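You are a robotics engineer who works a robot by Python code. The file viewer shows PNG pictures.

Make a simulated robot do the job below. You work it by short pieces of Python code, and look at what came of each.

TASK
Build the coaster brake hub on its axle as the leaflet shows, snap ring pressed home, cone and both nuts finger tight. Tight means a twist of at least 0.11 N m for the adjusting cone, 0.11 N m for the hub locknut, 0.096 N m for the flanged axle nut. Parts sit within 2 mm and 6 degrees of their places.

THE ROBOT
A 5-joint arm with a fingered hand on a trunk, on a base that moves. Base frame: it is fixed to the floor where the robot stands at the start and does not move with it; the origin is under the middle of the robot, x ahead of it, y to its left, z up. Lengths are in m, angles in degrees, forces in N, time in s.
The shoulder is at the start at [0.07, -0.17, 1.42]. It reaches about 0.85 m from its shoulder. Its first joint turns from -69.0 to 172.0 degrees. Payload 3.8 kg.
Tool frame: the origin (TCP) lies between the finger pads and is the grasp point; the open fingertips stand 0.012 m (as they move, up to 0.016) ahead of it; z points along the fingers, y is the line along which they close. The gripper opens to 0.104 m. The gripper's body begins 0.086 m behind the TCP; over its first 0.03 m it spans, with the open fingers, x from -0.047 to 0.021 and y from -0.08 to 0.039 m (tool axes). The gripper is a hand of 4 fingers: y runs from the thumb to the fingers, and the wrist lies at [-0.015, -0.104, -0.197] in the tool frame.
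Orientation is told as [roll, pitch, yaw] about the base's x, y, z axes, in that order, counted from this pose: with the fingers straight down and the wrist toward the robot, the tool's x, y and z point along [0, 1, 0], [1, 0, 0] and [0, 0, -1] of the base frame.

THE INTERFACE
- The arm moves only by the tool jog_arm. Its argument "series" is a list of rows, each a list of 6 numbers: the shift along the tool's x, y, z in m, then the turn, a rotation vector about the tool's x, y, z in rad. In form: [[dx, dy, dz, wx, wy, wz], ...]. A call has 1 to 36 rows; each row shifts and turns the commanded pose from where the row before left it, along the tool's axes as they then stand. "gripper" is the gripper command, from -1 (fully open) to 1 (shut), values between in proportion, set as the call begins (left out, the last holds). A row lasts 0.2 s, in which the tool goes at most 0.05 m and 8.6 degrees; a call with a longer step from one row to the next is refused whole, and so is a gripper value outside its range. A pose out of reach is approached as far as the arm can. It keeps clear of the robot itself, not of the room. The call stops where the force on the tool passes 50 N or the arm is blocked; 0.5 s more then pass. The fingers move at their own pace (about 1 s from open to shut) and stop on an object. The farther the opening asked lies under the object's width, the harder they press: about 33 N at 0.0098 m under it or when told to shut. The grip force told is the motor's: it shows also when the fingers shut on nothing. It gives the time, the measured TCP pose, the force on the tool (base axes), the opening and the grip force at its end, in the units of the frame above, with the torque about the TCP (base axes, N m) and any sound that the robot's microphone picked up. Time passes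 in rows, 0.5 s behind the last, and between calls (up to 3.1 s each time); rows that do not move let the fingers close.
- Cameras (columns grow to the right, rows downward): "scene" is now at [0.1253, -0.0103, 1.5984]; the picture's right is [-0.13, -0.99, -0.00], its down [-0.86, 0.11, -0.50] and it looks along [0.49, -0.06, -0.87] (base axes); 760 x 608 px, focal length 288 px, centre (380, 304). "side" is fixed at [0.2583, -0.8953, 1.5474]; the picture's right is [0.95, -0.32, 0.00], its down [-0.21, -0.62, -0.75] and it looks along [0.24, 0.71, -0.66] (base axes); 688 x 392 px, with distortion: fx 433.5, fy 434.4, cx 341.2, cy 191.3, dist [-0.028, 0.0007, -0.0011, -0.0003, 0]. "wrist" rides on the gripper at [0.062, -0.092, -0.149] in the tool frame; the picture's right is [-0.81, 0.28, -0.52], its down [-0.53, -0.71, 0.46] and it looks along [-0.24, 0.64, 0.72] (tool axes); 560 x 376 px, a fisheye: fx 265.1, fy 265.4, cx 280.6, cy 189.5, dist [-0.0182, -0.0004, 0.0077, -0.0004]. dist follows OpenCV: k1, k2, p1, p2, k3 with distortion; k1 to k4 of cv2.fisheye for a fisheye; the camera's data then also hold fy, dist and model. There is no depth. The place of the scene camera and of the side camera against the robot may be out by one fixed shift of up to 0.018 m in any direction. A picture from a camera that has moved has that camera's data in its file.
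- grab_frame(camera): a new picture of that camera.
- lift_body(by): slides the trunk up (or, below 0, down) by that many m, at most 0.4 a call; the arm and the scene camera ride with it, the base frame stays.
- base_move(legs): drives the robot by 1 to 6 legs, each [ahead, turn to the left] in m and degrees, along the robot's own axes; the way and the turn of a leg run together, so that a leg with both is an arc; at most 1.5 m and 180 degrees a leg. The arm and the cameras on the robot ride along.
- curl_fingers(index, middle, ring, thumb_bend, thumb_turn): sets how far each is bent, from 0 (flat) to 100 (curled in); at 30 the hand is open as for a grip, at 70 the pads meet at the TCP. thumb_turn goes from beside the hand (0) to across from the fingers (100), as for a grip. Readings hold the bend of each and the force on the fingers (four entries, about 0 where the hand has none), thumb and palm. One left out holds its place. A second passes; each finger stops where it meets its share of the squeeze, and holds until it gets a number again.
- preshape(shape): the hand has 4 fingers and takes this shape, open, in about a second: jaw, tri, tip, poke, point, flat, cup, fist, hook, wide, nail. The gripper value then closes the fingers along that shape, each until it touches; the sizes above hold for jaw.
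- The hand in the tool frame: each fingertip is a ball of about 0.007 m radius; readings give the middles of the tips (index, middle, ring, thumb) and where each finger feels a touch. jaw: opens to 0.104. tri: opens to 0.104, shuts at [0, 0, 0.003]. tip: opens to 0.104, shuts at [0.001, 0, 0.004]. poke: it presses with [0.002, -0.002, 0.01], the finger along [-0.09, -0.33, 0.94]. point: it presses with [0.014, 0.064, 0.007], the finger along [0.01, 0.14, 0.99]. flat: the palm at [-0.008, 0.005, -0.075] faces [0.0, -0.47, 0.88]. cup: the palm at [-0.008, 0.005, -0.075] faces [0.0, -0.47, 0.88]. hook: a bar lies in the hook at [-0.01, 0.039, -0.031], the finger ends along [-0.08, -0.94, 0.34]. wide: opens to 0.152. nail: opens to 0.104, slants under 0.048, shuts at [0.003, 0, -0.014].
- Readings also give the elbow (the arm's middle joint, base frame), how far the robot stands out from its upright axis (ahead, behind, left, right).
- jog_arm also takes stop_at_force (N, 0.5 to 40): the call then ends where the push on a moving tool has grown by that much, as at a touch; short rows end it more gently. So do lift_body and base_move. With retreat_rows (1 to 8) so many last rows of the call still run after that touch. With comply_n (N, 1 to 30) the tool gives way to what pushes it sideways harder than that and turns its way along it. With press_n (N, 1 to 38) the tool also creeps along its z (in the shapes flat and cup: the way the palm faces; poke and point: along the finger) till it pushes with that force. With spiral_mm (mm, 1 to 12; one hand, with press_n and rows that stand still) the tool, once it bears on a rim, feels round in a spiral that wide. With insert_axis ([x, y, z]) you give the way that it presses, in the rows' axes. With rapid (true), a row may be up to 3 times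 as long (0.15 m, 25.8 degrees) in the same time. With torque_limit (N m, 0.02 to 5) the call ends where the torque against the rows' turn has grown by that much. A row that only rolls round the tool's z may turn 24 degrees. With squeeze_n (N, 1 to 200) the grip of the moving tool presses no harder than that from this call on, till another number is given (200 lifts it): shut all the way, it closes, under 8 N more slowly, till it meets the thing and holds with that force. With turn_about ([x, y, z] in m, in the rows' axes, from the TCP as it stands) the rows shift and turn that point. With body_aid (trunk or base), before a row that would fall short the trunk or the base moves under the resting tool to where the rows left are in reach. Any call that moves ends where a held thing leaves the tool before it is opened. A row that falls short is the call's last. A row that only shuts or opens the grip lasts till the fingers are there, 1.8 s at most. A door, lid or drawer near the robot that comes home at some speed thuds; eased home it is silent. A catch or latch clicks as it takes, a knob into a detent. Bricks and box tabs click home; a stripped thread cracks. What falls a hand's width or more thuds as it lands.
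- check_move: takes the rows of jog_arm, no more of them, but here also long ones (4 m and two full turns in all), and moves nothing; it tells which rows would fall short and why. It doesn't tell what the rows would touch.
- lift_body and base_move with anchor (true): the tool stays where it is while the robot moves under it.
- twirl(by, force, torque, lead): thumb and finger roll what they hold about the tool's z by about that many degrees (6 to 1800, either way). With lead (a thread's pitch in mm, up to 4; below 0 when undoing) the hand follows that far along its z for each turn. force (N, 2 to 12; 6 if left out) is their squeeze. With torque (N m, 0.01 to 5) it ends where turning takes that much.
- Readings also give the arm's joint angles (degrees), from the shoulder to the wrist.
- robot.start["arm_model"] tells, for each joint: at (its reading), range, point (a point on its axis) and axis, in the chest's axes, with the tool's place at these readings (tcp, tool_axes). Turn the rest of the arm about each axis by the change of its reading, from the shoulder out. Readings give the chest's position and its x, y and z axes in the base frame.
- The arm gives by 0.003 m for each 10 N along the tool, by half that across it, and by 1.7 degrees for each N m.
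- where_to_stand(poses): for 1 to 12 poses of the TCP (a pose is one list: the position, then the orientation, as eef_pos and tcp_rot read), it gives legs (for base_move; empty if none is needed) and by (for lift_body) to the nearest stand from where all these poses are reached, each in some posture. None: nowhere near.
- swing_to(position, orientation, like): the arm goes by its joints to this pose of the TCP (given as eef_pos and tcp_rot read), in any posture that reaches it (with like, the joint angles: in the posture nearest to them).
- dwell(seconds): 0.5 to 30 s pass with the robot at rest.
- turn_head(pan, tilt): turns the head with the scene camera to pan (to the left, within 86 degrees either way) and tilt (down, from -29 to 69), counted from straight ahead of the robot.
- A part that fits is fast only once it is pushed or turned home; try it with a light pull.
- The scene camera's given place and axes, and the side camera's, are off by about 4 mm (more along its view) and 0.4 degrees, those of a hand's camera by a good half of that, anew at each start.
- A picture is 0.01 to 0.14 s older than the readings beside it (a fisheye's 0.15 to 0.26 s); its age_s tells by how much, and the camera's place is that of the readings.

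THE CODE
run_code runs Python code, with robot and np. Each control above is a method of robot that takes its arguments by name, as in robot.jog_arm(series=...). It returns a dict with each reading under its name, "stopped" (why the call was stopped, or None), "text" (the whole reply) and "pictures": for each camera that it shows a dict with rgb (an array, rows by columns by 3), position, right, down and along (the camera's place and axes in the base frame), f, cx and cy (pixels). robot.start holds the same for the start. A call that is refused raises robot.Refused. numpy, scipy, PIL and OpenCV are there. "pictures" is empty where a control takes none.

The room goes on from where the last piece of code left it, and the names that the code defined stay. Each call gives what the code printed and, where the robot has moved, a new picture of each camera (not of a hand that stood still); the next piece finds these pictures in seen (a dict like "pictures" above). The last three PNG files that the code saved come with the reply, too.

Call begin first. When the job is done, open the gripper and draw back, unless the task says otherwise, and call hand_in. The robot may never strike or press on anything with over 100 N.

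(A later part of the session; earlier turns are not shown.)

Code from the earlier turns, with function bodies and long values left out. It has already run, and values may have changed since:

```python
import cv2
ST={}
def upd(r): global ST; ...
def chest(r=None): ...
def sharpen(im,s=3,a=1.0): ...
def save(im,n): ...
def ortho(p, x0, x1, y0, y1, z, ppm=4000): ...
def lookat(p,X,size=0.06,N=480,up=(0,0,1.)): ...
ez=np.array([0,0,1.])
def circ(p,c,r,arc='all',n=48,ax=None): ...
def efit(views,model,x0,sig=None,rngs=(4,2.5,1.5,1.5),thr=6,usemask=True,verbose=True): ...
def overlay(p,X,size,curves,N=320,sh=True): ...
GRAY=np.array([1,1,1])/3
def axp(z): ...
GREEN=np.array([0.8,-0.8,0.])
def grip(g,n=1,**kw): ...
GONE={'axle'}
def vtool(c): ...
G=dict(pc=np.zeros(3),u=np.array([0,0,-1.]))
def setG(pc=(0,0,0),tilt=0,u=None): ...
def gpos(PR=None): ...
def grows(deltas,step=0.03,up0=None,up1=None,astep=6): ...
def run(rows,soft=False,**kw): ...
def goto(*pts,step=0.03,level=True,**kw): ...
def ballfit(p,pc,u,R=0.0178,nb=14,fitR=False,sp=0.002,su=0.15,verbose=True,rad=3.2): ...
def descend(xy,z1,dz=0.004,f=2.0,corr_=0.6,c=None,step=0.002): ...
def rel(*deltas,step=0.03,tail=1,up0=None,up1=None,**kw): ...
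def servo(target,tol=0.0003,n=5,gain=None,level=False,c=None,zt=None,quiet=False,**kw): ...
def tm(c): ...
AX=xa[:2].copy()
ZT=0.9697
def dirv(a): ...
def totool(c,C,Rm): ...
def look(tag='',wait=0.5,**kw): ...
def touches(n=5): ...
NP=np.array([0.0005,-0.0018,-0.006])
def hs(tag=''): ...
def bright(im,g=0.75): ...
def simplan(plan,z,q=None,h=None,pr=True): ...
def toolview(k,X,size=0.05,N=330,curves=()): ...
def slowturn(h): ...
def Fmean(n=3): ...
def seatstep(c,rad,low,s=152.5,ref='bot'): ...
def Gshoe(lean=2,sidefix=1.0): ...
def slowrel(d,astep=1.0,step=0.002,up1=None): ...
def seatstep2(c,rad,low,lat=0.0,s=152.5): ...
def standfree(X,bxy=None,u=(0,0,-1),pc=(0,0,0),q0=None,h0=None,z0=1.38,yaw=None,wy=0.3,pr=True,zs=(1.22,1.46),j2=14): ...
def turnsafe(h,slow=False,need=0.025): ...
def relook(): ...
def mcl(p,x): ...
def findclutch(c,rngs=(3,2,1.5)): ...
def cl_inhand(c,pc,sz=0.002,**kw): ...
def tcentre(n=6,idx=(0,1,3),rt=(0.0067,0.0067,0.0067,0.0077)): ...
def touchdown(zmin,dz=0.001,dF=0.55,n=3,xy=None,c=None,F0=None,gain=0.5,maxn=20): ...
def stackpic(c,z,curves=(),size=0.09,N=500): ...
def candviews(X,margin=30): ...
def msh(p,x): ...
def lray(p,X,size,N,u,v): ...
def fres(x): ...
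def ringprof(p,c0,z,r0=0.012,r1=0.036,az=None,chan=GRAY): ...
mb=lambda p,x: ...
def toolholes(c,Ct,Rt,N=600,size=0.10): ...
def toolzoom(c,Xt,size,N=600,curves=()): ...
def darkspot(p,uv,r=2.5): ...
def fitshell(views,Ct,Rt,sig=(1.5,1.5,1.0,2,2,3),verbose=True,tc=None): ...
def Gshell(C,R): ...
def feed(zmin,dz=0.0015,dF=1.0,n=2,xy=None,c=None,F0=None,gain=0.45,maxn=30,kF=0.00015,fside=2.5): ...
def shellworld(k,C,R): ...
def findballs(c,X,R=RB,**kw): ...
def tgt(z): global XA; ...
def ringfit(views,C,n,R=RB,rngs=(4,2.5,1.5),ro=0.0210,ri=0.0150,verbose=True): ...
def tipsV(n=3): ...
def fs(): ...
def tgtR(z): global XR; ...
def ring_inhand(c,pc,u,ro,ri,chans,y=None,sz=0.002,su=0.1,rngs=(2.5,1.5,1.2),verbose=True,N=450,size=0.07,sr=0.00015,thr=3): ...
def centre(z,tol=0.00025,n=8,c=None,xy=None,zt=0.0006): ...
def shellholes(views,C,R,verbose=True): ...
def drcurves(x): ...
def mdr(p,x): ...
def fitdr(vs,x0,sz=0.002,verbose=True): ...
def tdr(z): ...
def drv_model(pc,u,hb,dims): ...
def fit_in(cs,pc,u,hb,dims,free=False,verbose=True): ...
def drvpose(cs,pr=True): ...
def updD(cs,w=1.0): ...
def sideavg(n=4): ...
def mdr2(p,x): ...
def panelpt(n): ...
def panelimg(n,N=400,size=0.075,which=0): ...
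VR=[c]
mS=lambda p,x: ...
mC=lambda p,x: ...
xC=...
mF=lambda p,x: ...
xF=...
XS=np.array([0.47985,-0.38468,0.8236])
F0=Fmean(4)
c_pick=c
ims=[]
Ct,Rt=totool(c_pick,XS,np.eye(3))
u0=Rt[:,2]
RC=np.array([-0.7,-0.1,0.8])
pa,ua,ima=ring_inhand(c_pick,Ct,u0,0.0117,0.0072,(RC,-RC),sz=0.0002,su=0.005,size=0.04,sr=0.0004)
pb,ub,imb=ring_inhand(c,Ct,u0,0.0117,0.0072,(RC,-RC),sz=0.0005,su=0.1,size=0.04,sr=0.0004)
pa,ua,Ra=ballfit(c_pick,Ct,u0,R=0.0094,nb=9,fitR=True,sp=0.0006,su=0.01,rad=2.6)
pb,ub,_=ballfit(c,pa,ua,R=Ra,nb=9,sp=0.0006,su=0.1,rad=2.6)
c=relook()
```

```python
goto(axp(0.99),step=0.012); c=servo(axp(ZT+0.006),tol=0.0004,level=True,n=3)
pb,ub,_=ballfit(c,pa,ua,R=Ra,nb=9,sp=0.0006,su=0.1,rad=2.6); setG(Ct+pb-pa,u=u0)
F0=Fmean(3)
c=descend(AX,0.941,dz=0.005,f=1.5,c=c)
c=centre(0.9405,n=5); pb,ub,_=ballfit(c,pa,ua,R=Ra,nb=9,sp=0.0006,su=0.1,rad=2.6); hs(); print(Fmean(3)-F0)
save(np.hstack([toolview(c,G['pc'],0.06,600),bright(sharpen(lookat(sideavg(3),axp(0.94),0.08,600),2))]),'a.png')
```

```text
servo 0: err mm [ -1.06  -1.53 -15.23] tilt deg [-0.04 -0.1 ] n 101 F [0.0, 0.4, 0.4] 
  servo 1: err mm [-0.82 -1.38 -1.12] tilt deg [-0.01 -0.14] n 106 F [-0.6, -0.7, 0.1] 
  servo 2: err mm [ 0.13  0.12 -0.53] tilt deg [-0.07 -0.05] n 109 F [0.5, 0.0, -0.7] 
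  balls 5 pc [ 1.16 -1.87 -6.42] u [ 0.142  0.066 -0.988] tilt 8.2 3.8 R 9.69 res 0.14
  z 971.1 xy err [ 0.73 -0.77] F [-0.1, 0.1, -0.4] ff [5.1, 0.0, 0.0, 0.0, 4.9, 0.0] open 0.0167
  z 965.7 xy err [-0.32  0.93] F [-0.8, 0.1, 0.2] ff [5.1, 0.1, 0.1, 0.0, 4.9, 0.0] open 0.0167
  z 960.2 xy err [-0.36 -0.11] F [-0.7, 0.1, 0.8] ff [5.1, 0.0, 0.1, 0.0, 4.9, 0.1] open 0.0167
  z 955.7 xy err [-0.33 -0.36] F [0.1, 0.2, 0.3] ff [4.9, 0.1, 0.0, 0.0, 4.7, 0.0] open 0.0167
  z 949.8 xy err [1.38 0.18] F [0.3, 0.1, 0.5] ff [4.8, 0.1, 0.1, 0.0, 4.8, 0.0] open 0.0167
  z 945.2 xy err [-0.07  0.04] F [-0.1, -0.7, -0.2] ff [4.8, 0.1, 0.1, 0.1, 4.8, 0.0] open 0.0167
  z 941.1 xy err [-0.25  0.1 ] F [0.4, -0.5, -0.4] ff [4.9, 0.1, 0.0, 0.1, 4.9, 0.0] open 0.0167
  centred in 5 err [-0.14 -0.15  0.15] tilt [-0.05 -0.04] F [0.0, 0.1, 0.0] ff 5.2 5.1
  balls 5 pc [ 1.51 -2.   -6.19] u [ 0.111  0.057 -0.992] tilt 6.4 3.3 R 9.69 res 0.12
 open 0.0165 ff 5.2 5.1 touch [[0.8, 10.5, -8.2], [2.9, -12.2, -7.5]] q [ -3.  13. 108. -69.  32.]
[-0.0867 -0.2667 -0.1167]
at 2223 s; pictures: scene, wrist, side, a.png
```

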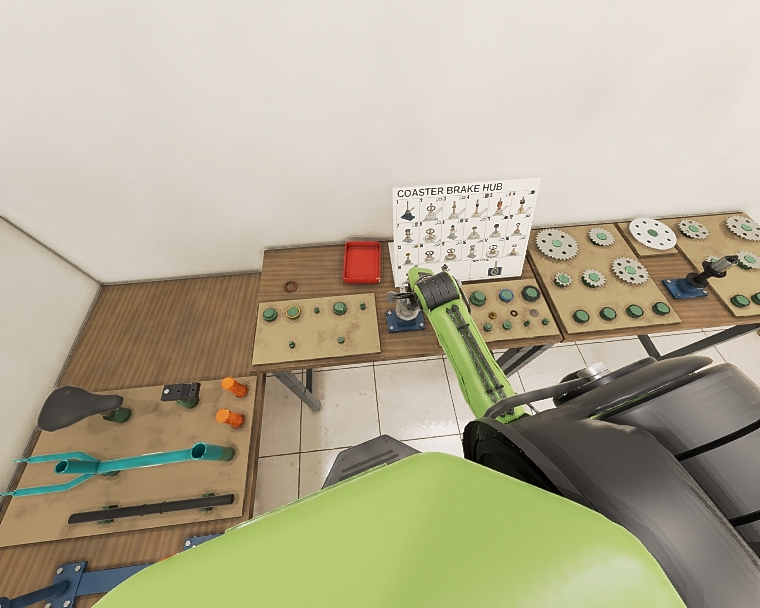

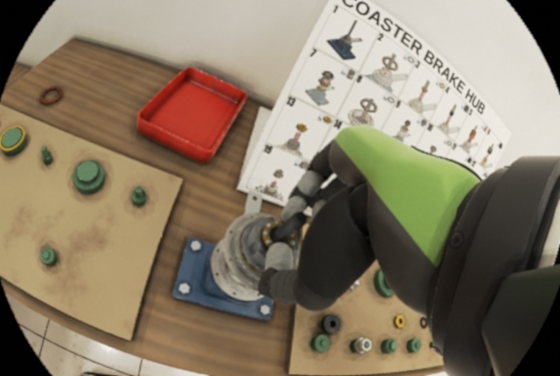

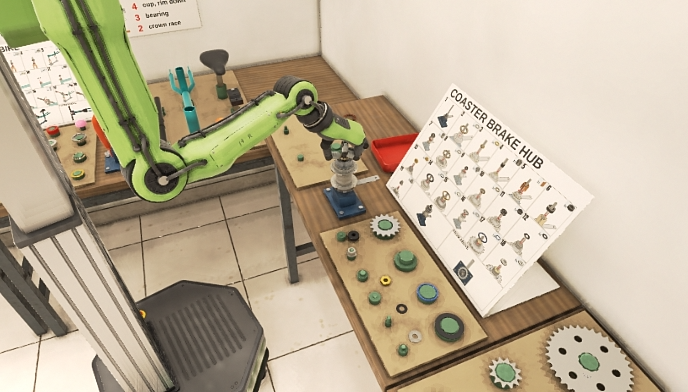

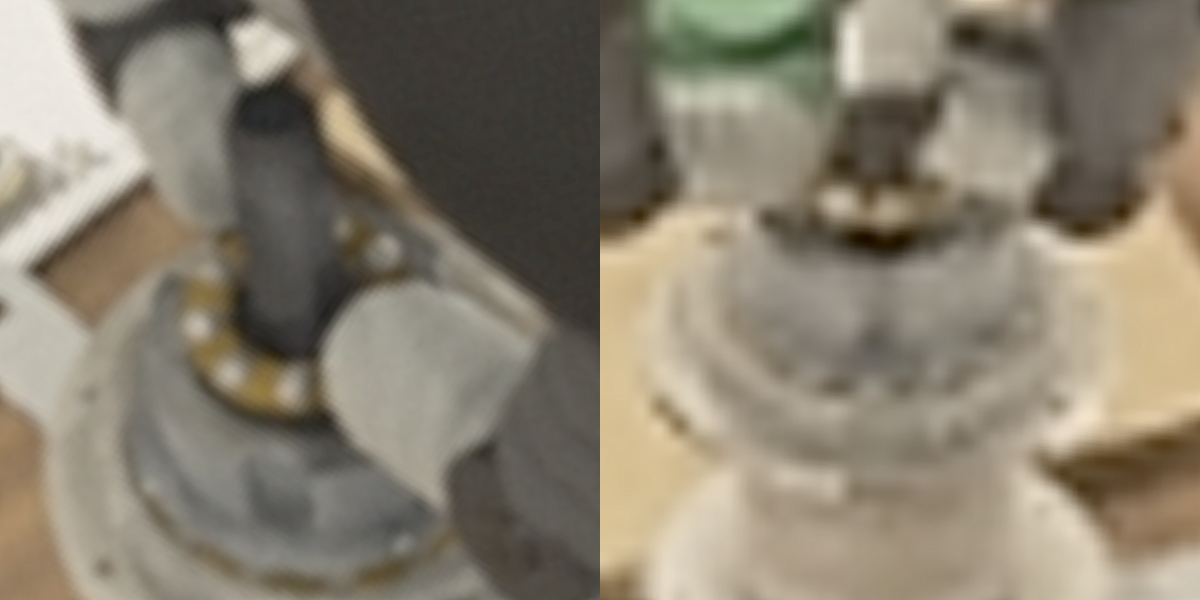

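```python
c=touchdown(0.934,dz=0.0008,dF=0.6,n=3,F0=F0,c=c); hs()
pb,ub,_=ballfit(c,pa,ua,R=Ra,nb=9,sp=0.0006,su=0.1,rad=2.6)
save(np.hstack([toolview(c,G['pc'],0.06,600),bright(sharpen(lookat(sideavg(3),axp(0.94),0.08,600),2))]),'a.png')
```

```text
F0 [-0.05  0.17  0.19]
  z 939.16 xy err [-0.12 -0.01] dF [ 0.12 -0.14 -0.54] ff [5.1, 0.0, 0.0, 0.1, 5.1, 0.1] 0.0165
  z 939.19 xy err [-0.1  -0.05] dF [ 0.28 -0.17 -0.3 ] ff [5.2, 0.0, 0.0, 0.0, 5.1, 0.0] 0.0165
  z 938.00 xy err [-0.24  0.05] dF [ 0.1  -0.32 -0.33] ff [5.2, 0.1, 0.0, 0.0, 5.0, 0.0] 0.0165
  z 936.79 xy err [-0.23  0.08] dF [-0.   -0.24 -0.03] ff [5.3, 0.0, 0.0, 0.1, 5.1, 0.0] 0.0165
  z 936.68 xy err [0.63 0.19] dF [ 0.3  -0.16 -0.16] ff [5.2, 0.1, 0.0, 0.0, 5.1, 0.1] 0.0165
  z 935.74 xy err [-0.4   0.28] dF [ 0.24 -0.33 -0.13] ff [5.3, 0.1, 0.0, 0.0, 5.2, 0.0] 0.0165
  z 935.02 xy err [ 0.56 -0.46] dF [ 0.97 -1.48  2.02] ff [7.2, 0.0, 0.1, 0.1, 4.6, 0.1] 0.0172
 open 0.0172 ff 7.2 4.6 touch [[1.6, 12.0, -8.5], [3.0, -11.5, -8.3]] q [ -3.  13. 107. -68.  32.]
  balls 4 pc [ 1.22 -1.49 -6.57] u [ 0.115  0.034 -0.993] tilt 6.6 1.9 R 9.69 res 0.07
at 2237 s; pictures: scene, wrist, side, a.png
```

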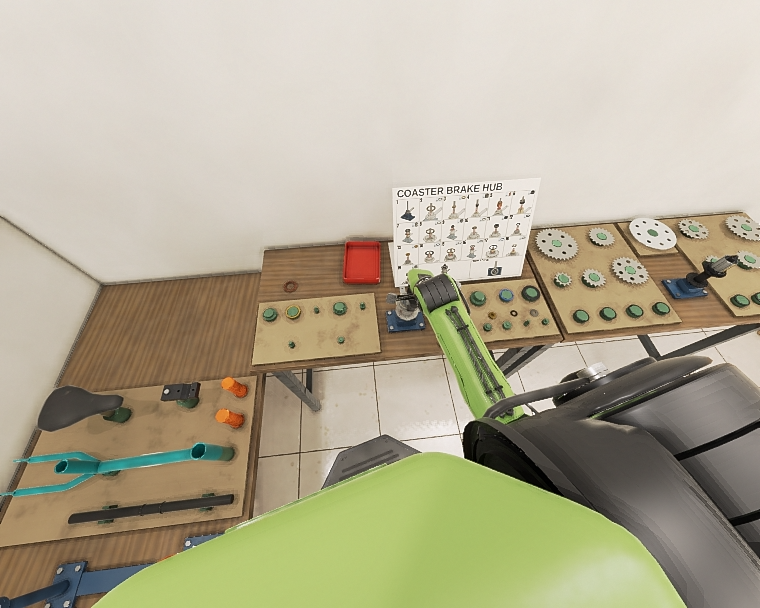

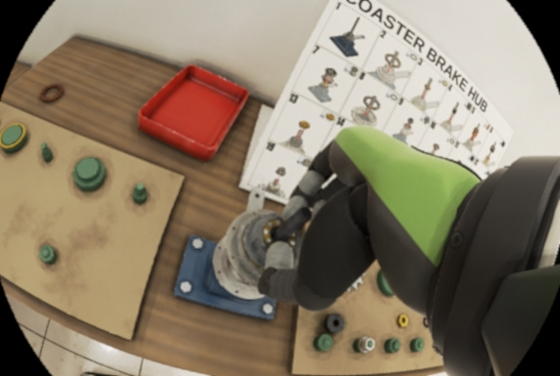

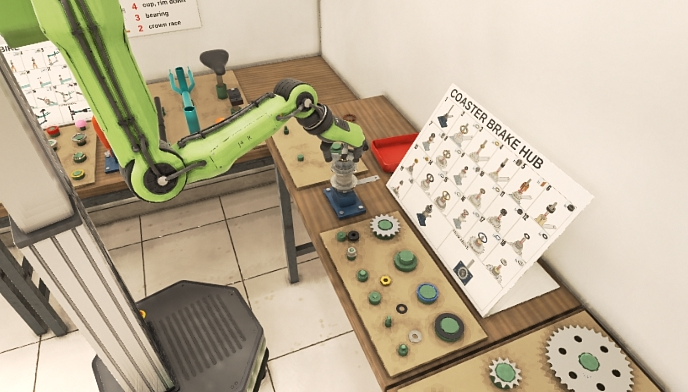

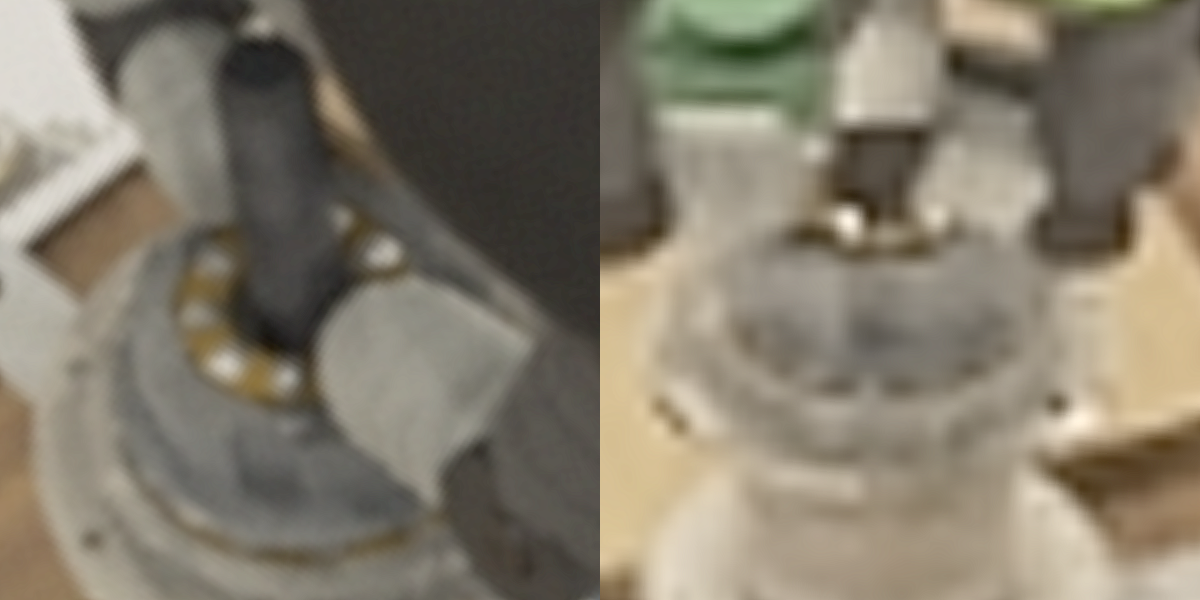

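```python
rel((0.0003,-0.0003,0.0008),step=0.001); print(Fmean(2)-F0); c=look(wait=0,verbose=False); print(gpos(vtool(c))[0]*1000)
grip(0.45,10); hs(); print(Fmean(2)-F0)
c1=look(verbose=False)
rel((0,0,0.05),step=0.008,stop_at_force=3,soft=True)
setG(NP,6); VD=[]
for d in [(0.50,-0.19,0.99),(0.51,-0.215,0.955),(0.545,-0.21,0.94)]:
    goto(d,step=0.015); VD.append(look())
save(np.hstack([bright(sharpen(lookat(k,axp(0.933),0.05,400),2)) for k in [c1]+VD]),'a.png')
```

```text
[-0.2317 -0.48    0.305 ]
[ 522.8903 -147.2823  935.2107]
 open 0.0284 ff 0.0 0.1 touch [None, None] q [ -3.  13. 106. -68.  32.]
[ 0.2983 -0.065  -0.35  ]
 loc n=144+0 med=0.35 w=[ 0.3 -0.8  0.2  1.8 -1.1 -0.6] sdTCP=[0.11 0.11 0.13]
 loc n=174+28 med=0.38 w=[-0.6 -1.9  0.6  0.9 -0.6  0. ] sdTCP=[0.08 0.08 0.11]
 loc n=153+56 med=0.40 w=[-0.3 -0.7  0.6 -0.6  0.4  0.2] sdTCP=[0.06 0.06 0.09]
at 2251 s; pictures: scene, wrist, side, a.png
```

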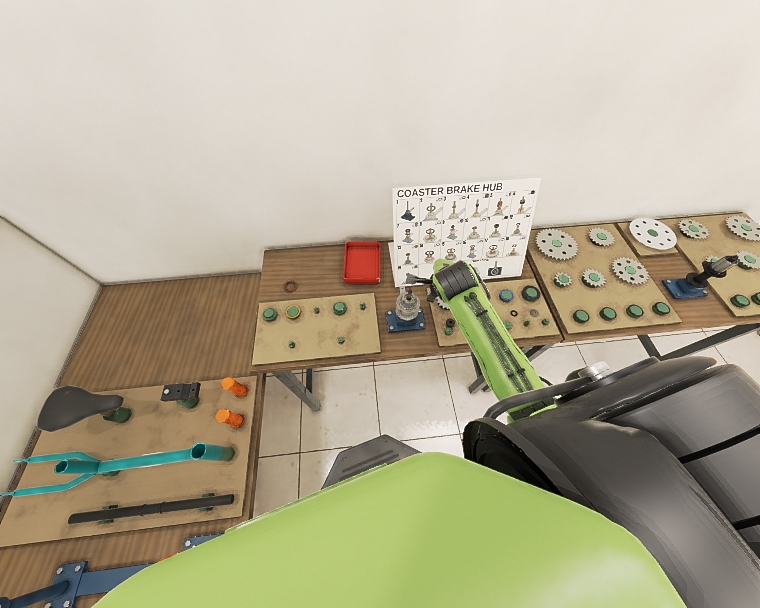

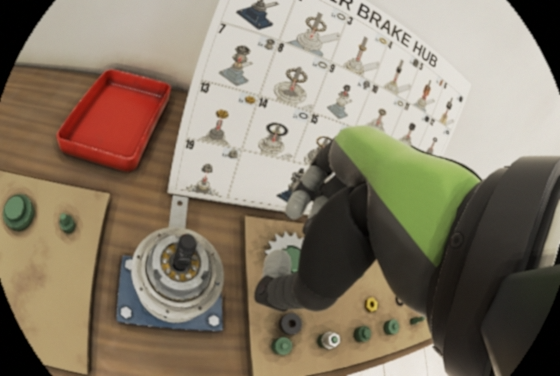

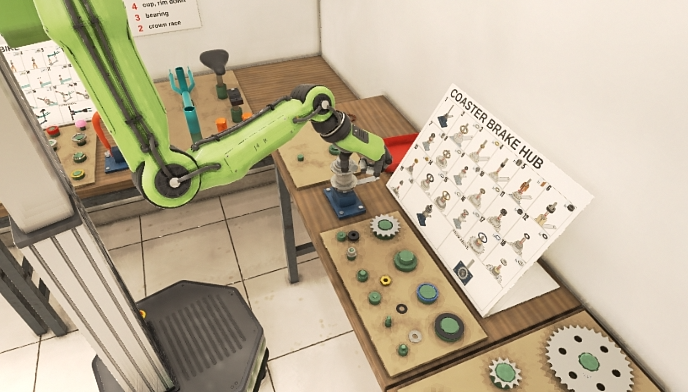

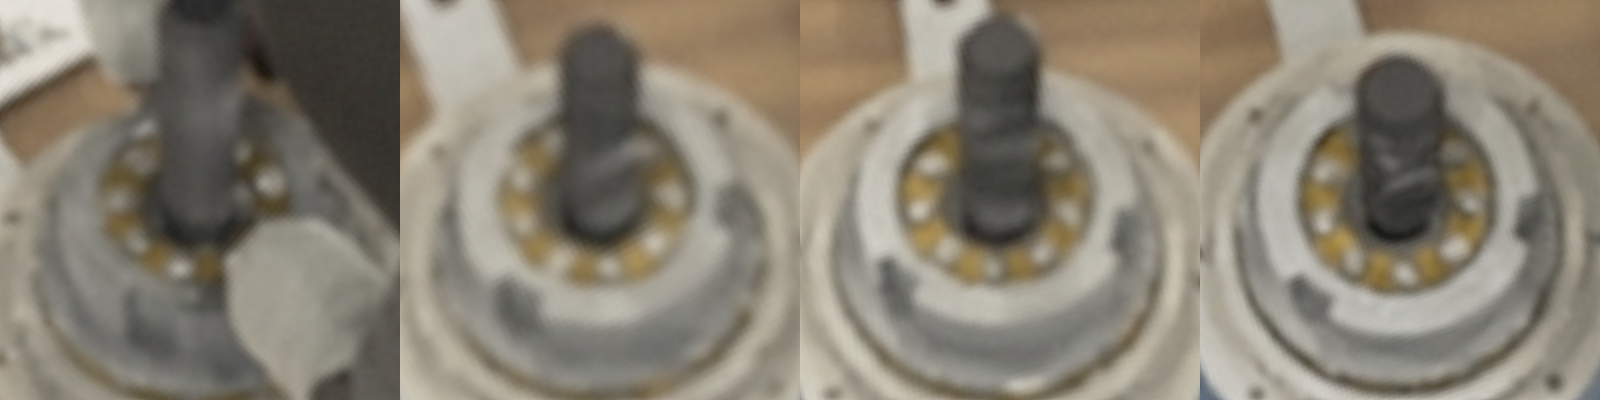

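```python
for k in VD:
    Pv,Rv=vtool(k); pc_,u_,_=ballfit(k,Rv.T@(axp(0.933)-Pv),Rv.T@ez,R=Ra,nb=9,sp=0.001,su=0.1,rad=2.4,verbose=False); Y=Pv+Rv@pc_; print(np.round(Y*1000,1),np.round(Rv@u_,3))
XC=xC[:3].copy()
mP=lambda p,x:[(circ(p,x[:3],x[3],(120,330)),GREEN),(circ(p,np.r_[x[:2],x[4]],x[5],'all'),-GRAY)]
xP=efit([tm(VR[i]) for i in (1,2,3,5)],mP,[0.4735,-0.2703,0.8215,0.0105,0.833,0.0037],sig=[.002,.002,.001,.001,.004,.0005],rngs=(2.5,1.5,1.2),thr=2)
im=bright(ortho(VR[1],0.42,0.63,-0.42,-0.19,0.812,4000)); 
for x in np.arange(0.42,0.63,0.02): cv2.line(im,(0,int((0.63-x)*4000)),(12,int((0.63-x)*4000)),(255,0,255),1); cv2.putText(im,f'{x:.2f}',(14,int((0.63-x)*4000)+4),0,0.4,(255,0,255))
for y in np.arange(-0.42,-0.19,0.02): cv2.line(im,(int((-0.19-y)*4000),0),(int((-0.19-y)*4000),12),(255,0,255),1); cv2.putText(im,f'{y:.2f}',(int((-0.19-y)*4000)-18,26),0,0.4,(255,0,255))
save(im,'a.png')
```

```text
[ 523.1 -146.9  932.8] [0.025 0.023 0.999]
[ 522.9 -146.3  932.7] [ 0.118 -0.033  0.992]
[ 523.2 -147.1  932.4] [0.028 0.05  0.998]
  fit [ 473.95 -267.31  821.16   10.13  824.1     2.99] sd [0.03 0.04 0.19 0.04 0.14 0.02] n 265/304 med 0.17px
at 2251 s; pictures: a.png
```

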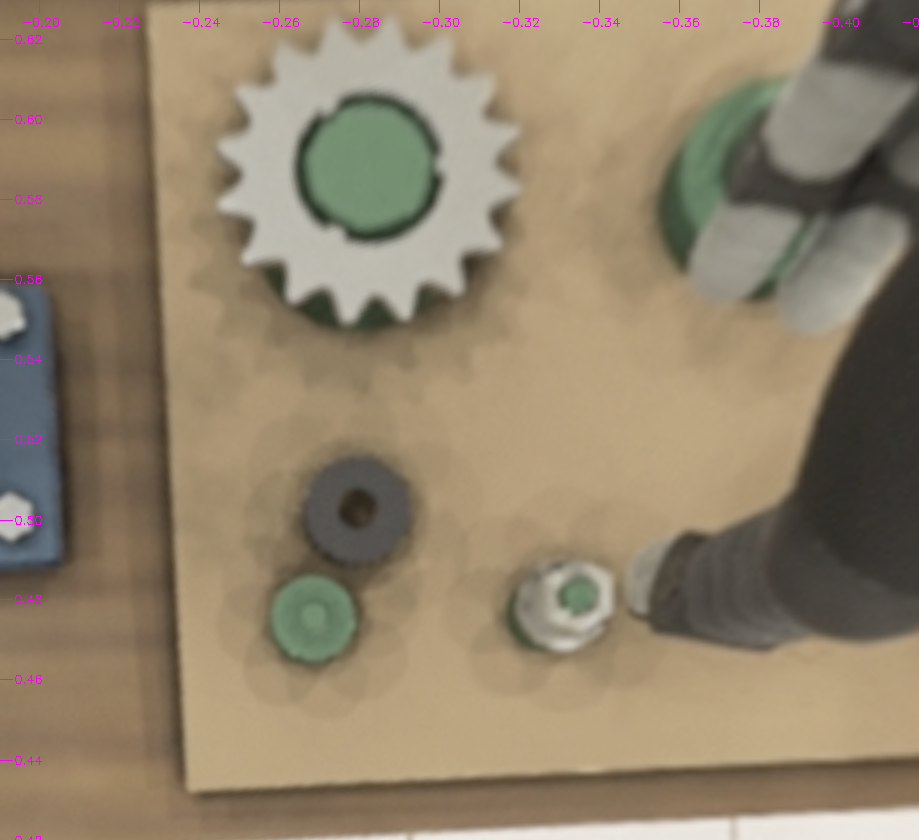

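```python
goto((0.51,-0.24,0.96),step=0.02); goto((0.50,-0.26,1.0),step=0.02)
upd(robot.preshape(shape='poke')); fs(); T=tipsV(3); print(T*1000)
setG(T[0],0)
slowrel((0,0,0),astep=3,step=0.01,up1=ez)
print(simplan([(6,(0.50,-0.278,0.9)),(None,(0.50,-0.278,0.829)),(None,(0.535,-0.335,0.829))],chest()[0][2]))
```

```text
open 0.0002 bend {'bend': [66.0, 90.0, 91.0, 100.0, 93.0]} tips [[2.0, 7.0, 5.0], [-9.0, -3.0, -42.0], [-25.0, -6.0, -49.0], [12.0, 1.0, -38.0]] ff [0.0, 0.0, 0.0, 0.0, 0.0, 0.0] poke
[[  0.4   -2.75   4.6 ]
 [-11.    -4.65 -46.2 ]
 [-27.4   -8.85 -53.5 ]
 [  4.1   -4.85 -39.5 ]]
6 [ 0.452 -0.349  0.992] -> (0.5, -0.278, 0.9) [ -2.  15. 100. -64.  26.] yaw -15 cond,e [4.177 0.   ] clear 0.074
None [ 0.5   -0.278  0.9  ] -> (0.5, -0.278, 0.829) [ -1.  13.  85. -49.  22.] yaw -12 cond,e [3.859 0.   ] clear 0.003
None [ 0.5   -0.278  0.829] -> (0.535, -0.335, 0.829) [  5.  18.  76. -48.  30.] yaw -21 cond,e [4.404 0.   ] clear 0.003
[np.float64(4.404121903516723), np.float64(9.999999939795848e-09), np.float64(0.0026000009299671587)]
at 2257 s; pictures: scene, wrist, side
```

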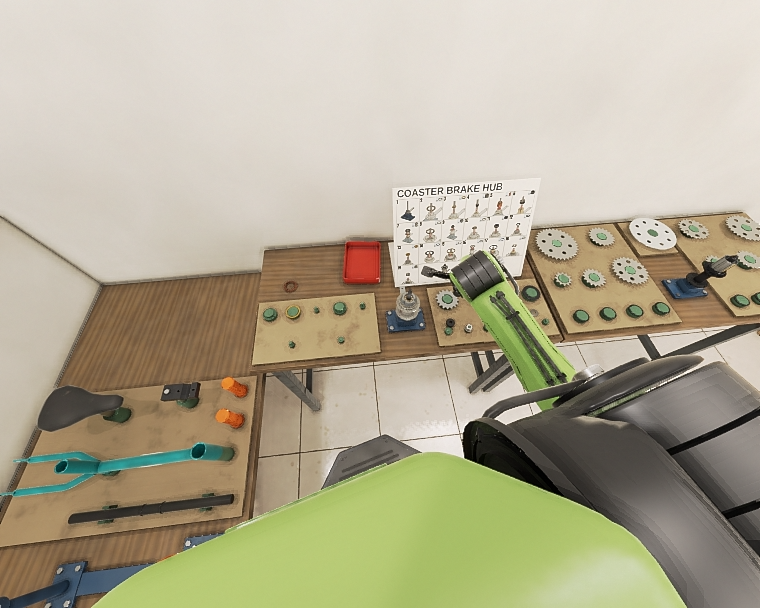

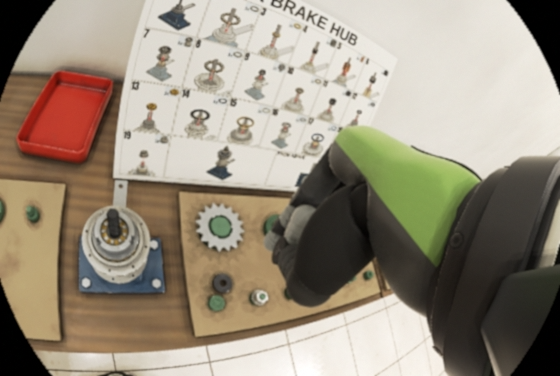

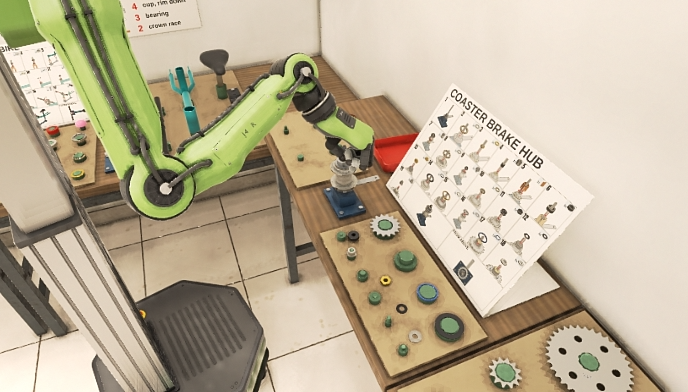

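```python
turnsafe(6); goto((XC[0],XC[1],0.90),step=0.025); c=relook(); T=tipsV(3); setG(T[0],0); print(T[0]*1000)
goto((XC[0],XC[1],0.845),step=0.015); c=servo(np.r_[XC[:2],0.835],tol=0.0005,level=True,n=3); F0=Fmean(3)
r=rel((0,0,-0.009),step=0.001,stop_at_force=1.5,soft=True); c=look(verbose=False); print(gpos(vtool(c))[0]*1000,Fmean(3)-F0); hs()
save(np.hstack([toolview(c,G['pc'],0.08,600),bright(sharpen(lookat(sideavg(3),XC,0.1,600),2))]),'a.png')
```

```text
turn clear 0.101
 loc n=153+28 med=0.35 w=[ 0.  -0.   0.6  1.3 -0.1  2.8] sdTCP=[0.06 0.07 0.14]
[ 0.4  -2.75  4.6 ]
  servo 0: err mm [-1.25 -1.74 -8.54] tilt deg [-0.2  -0.24] n 116 F [-0.4, -0.1, -0.1] 
  servo 1: err mm [-0.01 -0.54 -0.6 ] tilt deg [-0.19 -0.28] n 113 F [0.1, -0.2, -0.1] 
  servo 2: err mm [-0.   -0.61 -0.74] tilt deg [-0.2  -0.28] n 113 F [-0.3, -0.4, 0.1] 
  servo 3: err mm [-0.09 -0.3   0.28] tilt deg [-0.02  0.11] n 113 F [-0.3, -0.2, 0.0] 
STOPPED stopped in row 9: the force on the tool changed by as much as was asked; the commanded pos None
[ 499.0751 -277.686   828.997 ] [-0.0767 -0.03    1.9   ]
 open 0.0002 ff 1.3 0.0 touch [[-2.4, 1.9, 10.3], None] q [ -1.  13.  85. -49.  22.]
at 2275 s; pictures: scene, wrist, side, a.png
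```

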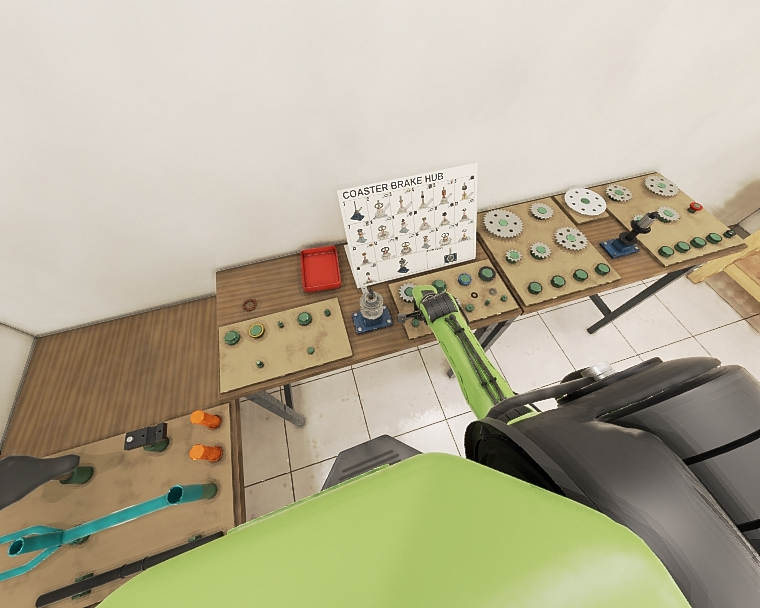

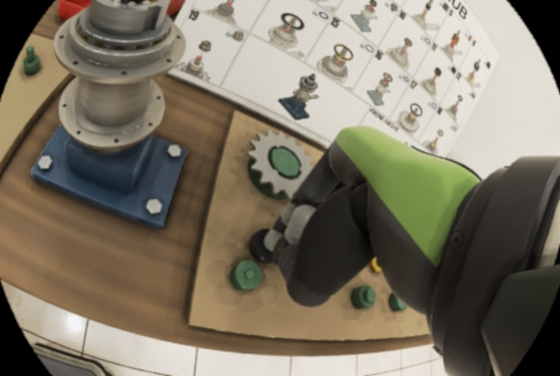

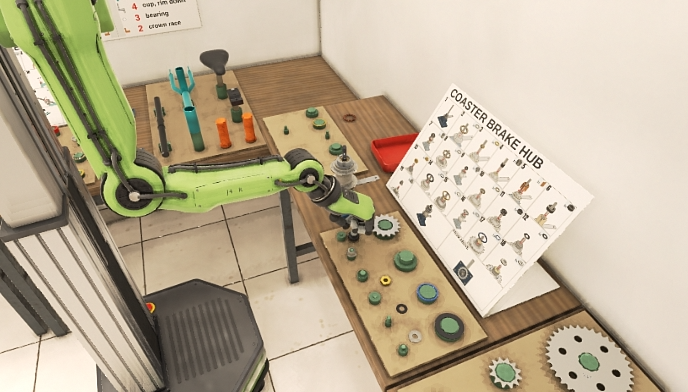

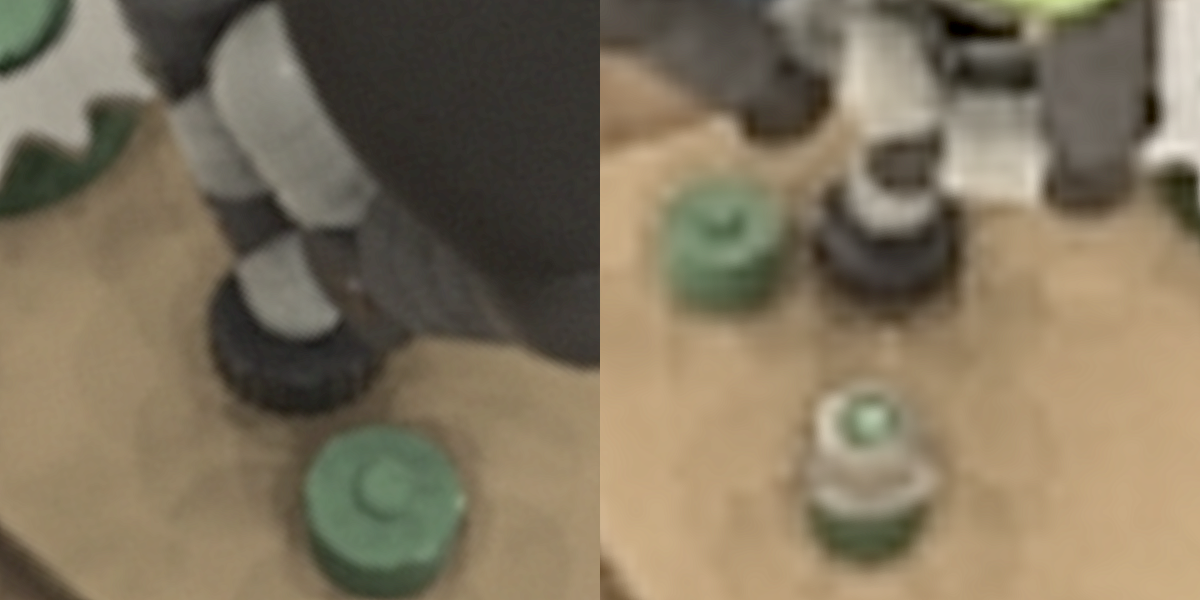

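```python
tgt=np.array([0.533,-0.332]); ims=[]
p=gpos(vtool(c))[0]; d=tgt-p[:2]
for fr in (0.15,0.25,0.3,0.3):
    r=run(grows([np.r_[d*fr,0]],0.002)+[[0]*6],press_n=2.2,insert_axis=[0,0,1],soft=True); c=look(verbose=False)
    print(np.round(gpos(vtool(c))[0]*1000,1),np.round(Fmean(2)-F0,2),ST['finger forces'],ST['touch']); ims.append(toolview(c,G['pc'],0.06,380))
    if r['stopped'] or abs(gpos(vtool(c))[0][2]-0.829)>0.0012: break
save(np.hstack(ims),'a.png')
```

```text
[ 503.7 -285.6  828.3] [-0.76  0.32  2.84] [3.3, 0.0, 0.0, 0.1, 0.1, 0.0] [[0.004, 0.0021, 0.0082], None, None, None]
Traceback (most recent call last):
  File "code330", line 5, in <module>
    print(np.round(gpos(vtool(c))[0]*1000,1),np.round(Fmean(2)-F0,2),ST['finger forces'],ST['touch']); ims.append(toolview(c,G['pc'],0.06,380))
                                                                                         ~~^^^^^^^^^
KeyError: 'touch'
at 2281 s; pictures: scene, wrist, side
```

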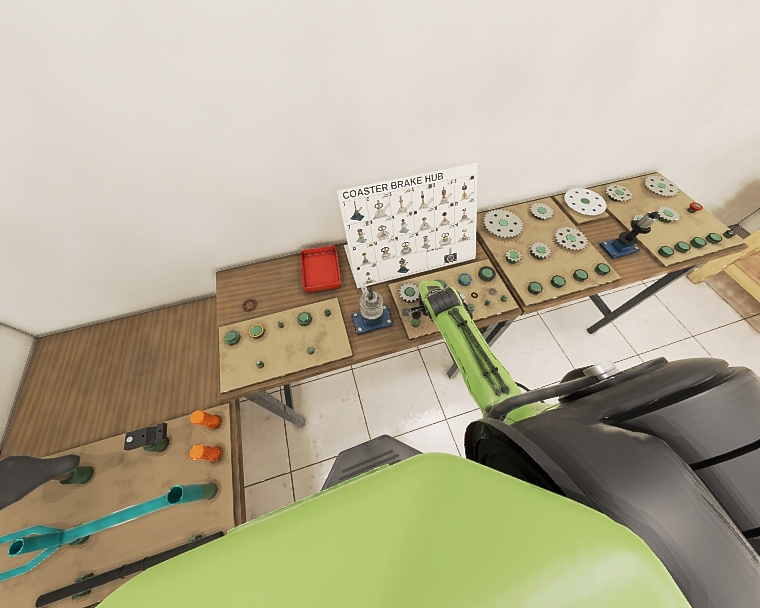

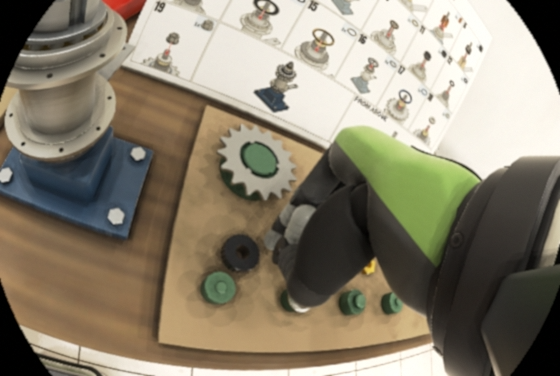

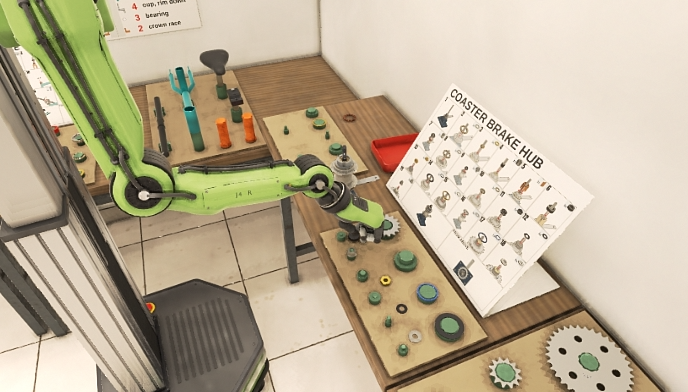

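```python
print(gpos(vtool(c))[0]*1000, ST['text'][:600])
c0_=c
rel((0,0,0.025),step=0.005,stop_at_force=3,soft=True); c=look()
def findcone(c,X,pr=True):
    x=efit([tm(c)],mC,[X[0],X[1],0.8235,0.01266,0.00458],sig=[.004,.004,.00005,.0001,.0001],rngs=(6,4,2.5,1.5),thr=3,verbose=pr); return x
x=findcone(c,(0.504,-0.286)); XC=x[:3].copy()
save(np.hstack([bright(overlay(k,XC,0.07,[cv[0] for cv,ch in mC(k,x)],500)) for k in (c0_,c)]),'a.png')
```

```text
[ 512.5839 -299.1173  823.6399] time: 2281.4
eef_pos: [0.5149, -0.303, 0.8273]
tcp_rot: [-0.2, 0.0, -14.8]
ft_force: [-0.8, -0.1, 0.1]
mean force: [0.0, -0.07, -0.32]
ft_torque: [0.0, 0.01, 0.01]
opening: 0.0002
grip_force: 0.1
shape: poke
bend: [71.0, 93.0, 95.0, 100.0, 100.0]
finger forces: [0.0, 0.0, 0.0, 0.0, 0.0, 0.0]
fingertips: [[0.003, 0.0007, 0.0026], [-0.0087, -0.0028, -0.0473], [-0.0251, -0.007, -0.0546], [0.0064, -0.003, -0.0406]]
joint angles: [1.2, 15.1, 0.0, 80.5, 0.0, -47.4, 25.2]
elbow: [0.1339, -0.3002, 1.0937]
trunk travel left (down, up): [-0.872, 0.068]
robot x, y, heading: [0.0011, -0.0527, 6.3]
stands 
 loc n=112+1 med=0.38 w=[0.1 1.  0.2 0.6 0.1 0.3] sdTCP=[0.05 0.05 0.14]
  fit [ 503.82 -285.36  823.5    12.63    4.63] sd [0.15 0.13 0.05 0.09 0.1 ] n 20/70 med 0.15px
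at 2284 s; pictures: scene, wrist, side, a.png
```

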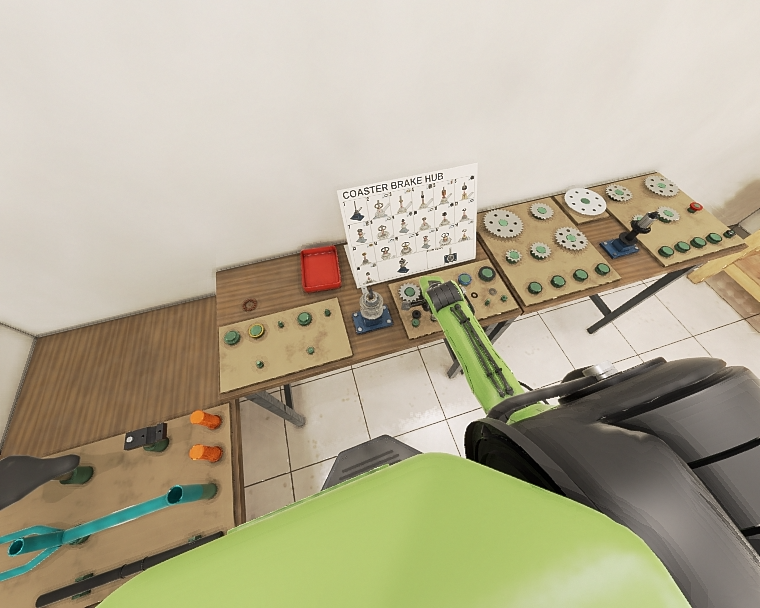

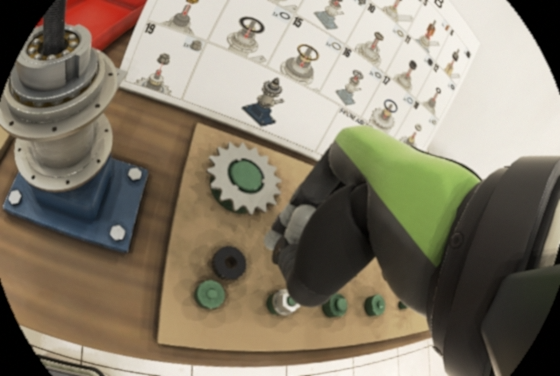

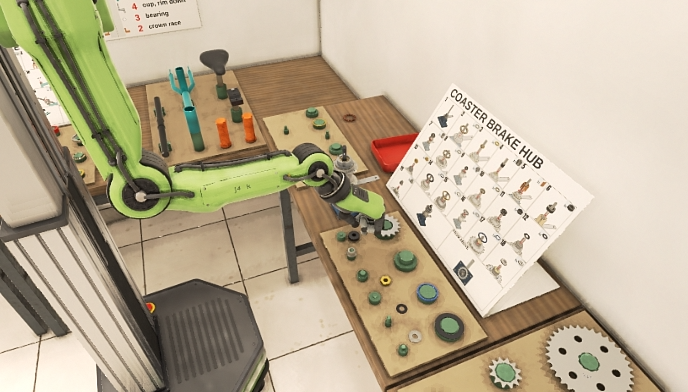

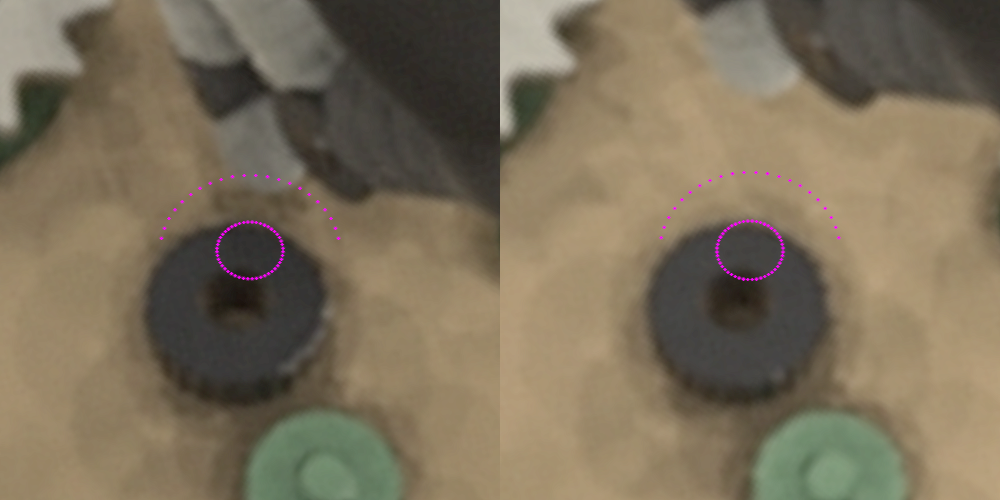

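```python
x=findcone(c,(0.4993,-0.2777)); XC=x[:3].copy()
T=tipsV(2); setG(T[0],0); print(T[0]*1000)
a=dirv(-75) if callable(dirv) else None; print(a)
a=np.array([np.cos(np.radians(-75)),np.sin(np.radians(-75)),0])
S0=XC-a*0.0245
goto(np.r_[S0[:2],0.845],step=0.015); c=servo(np.r_[S0[:2],0.835],tol=0.0006,n=2,level=True); F0=Fmean(3)
r=rel((0,0,-0.0165),step=0.002,stop_at_force=1.5,soft=True); c=look(verbose=False); print(gpos(vtool(c))[0]*1000,Fmean(2)-F0); hs()
ims=[toolview(c,G['pc']+[-0.01,0,0],0.08,400)]
for i in range(2):
    r=rel(a*0.009,step=0.0015,stop_at_force=2,soft=True); c=look(verbose=False); print(gpos(vtool(c))[0]*1000,Fmean(2)-F0); hs(); ims.append(toolview(c,G['pc']+[-0.01,0,0],0.08,400))
    if r['stopped']: break
ims.append(bright(sharpen(lookat(sideavg(3),XC,0.12,400),2)))
save(np.hstack(ims),'a.png')
```

```text
fit [ 499.83 -278.33  823.5    12.55    4.61] sd [0.06 0.06 0.05 0.06 0.04] n 70/70 med 0.16px
[ 0.7  -1.15  3.7 ]
[ 0.2588 -0.9659  0.    ]
  servo 0: err mm [  0.    -2.03 -10.56] tilt deg [ 0.04 -0.42] n 106 F [-0.4, -0.7, -0.5] 
  servo 1: err mm [ 0.37 -0.25 -1.29] tilt deg [ 0.21 -0.06] n 97 F [-0.5, 0.2, 0.3] 
  servo 2: err mm [ 0.35 -0.14 -1.33] tilt deg [ 0.22 -0.04] n 97 F [-0.1, 0.3, 0.8] 
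[ 492.7215 -255.0199  819.5486] [0.1733 0.1567 0.1917]
 open 0.0002 ff 0.0 0.0 touch [None, None] q [ -2.  11.  85. -47.  18.]
[ 495.3283 -262.7646  820.0276] [-0.1417 -0.0533  0.1867]
 open 0.0002 ff 0.2 0.1 touch [None, None] q [ -2.  12.  84. -47.  19.]
[ 497.4039 -272.9435  819.1489] [ 0.0833 -0.0333  0.1217]
 open 0.0002 ff 0.0 0.1 touch [None, None] q [ -1.  13.  83. -47.  21.]
at 2301 s; pictures: scene, wrist, side, a.png
```

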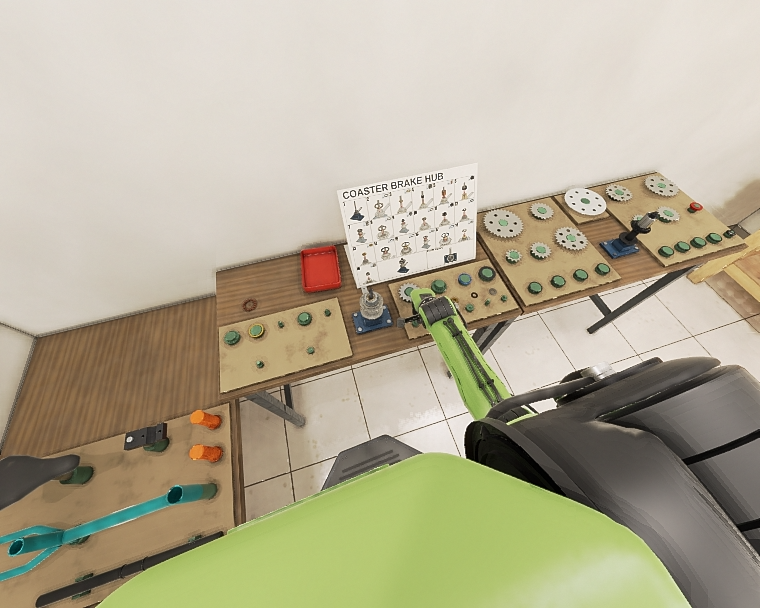

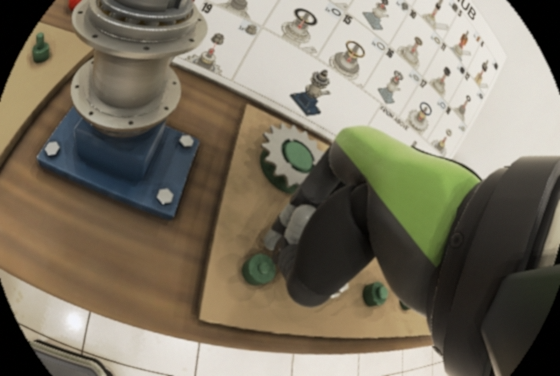

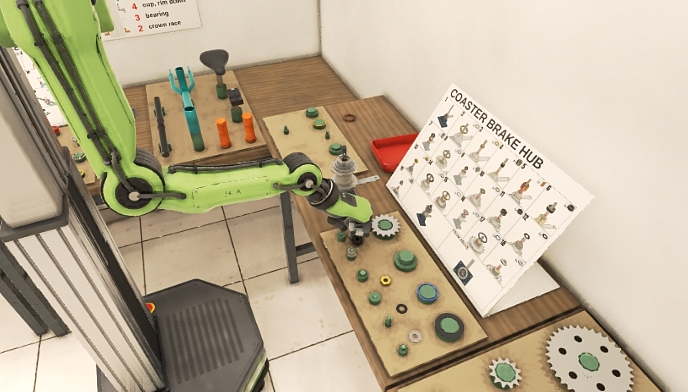

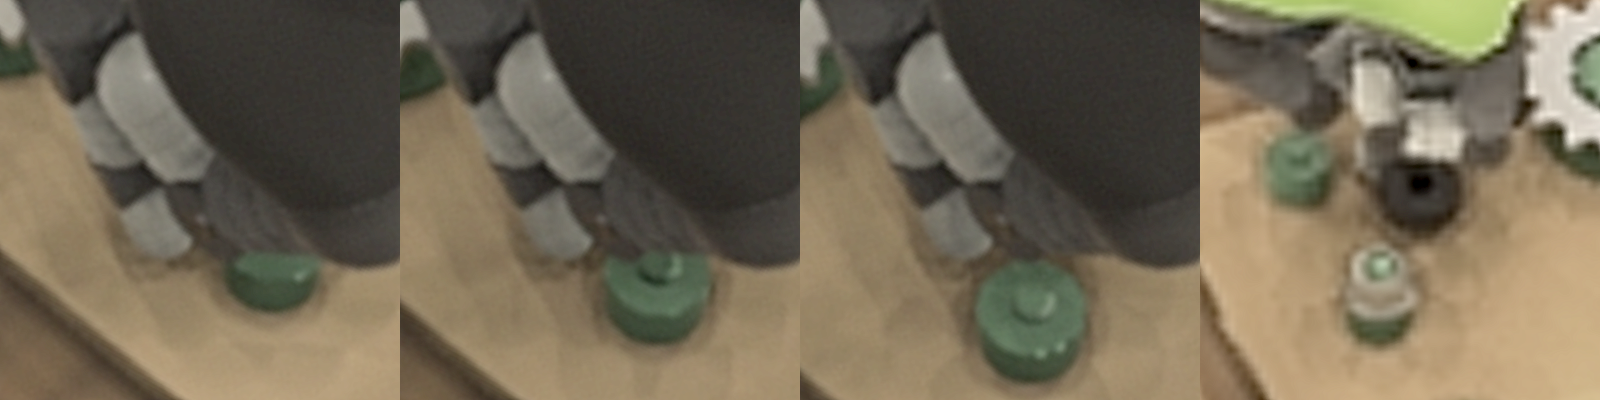

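```python
def sidefit(sd,X,r,z,chan):
    m=lambda p,x:[(circ(p,np.r_[x[:2],z],r,'all',32),chan)]
    return efit([sd],m,X[:2],sig=[.005,.005],rngs=(2,1.5,1),thr=3,usemask=False,verbose=False)
def sidedark(sd,X,z,R=0.016,thr=75):
    o=ortho(sd,X[0]-0.03,X[0]+0.03,X[1]-0.03,X[1]+0.03,z,2000).astype(float).mean(2); o=cv2.GaussianBlur(o,(0,0),2.5)
    yy,xx=np.mgrid[:o.shape[0],:o.shape[1]]; o2=np.where(np.hypot(yy-60,xx-60)<R*2000,o-cv2.GaussianBlur(o,(0,0),7),0); i,j=np.unravel_index(np.argmin(o2),o.shape)
    return np.array([X[0]+0.03-i/2000,X[1]+0.03-j/2000]),o
sd=sideavg(3)
pf=sidefit(sd,xF[:2],0.0042,0.8327,np.array([0.6,0.1,0.3])); off=xF[:2]-pf; print('side offset',off*1000)
g_=np.array([0.505,-0.291])
im=ortho(sd,0.45-off[0],0.57-off[0],-0.37-off[1],-0.25-off[1],0.8228,5000); im=bright(sharpen(im,3))
for x in np.arange(0.46,0.57,0.02): cv2.line(im,(0,int((0.57-x)*5000)),(600,int((0.57-x)*5000)),(255,0,255),1); cv2.putText(im,f'{x:.2f}',(14,int((0.57-x)*5000)-3),0,0.4,(255,0,255))
for y in np.arange(-0.36,-0.25,0.02): cv2.line(im,(int((-0.25-y)*5000),0),(int((-0.25-y)*5000),600),(255,0,255),1); cv2.putText(im,f'{y:.2f}',(int((-0.25-y)*5000)+2,26),0,0.4,(255,0,255))
save(im,'a.png')
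```

```text
side offset [-2.062   5.2095]
at 2301 s; pictures: a.png
```

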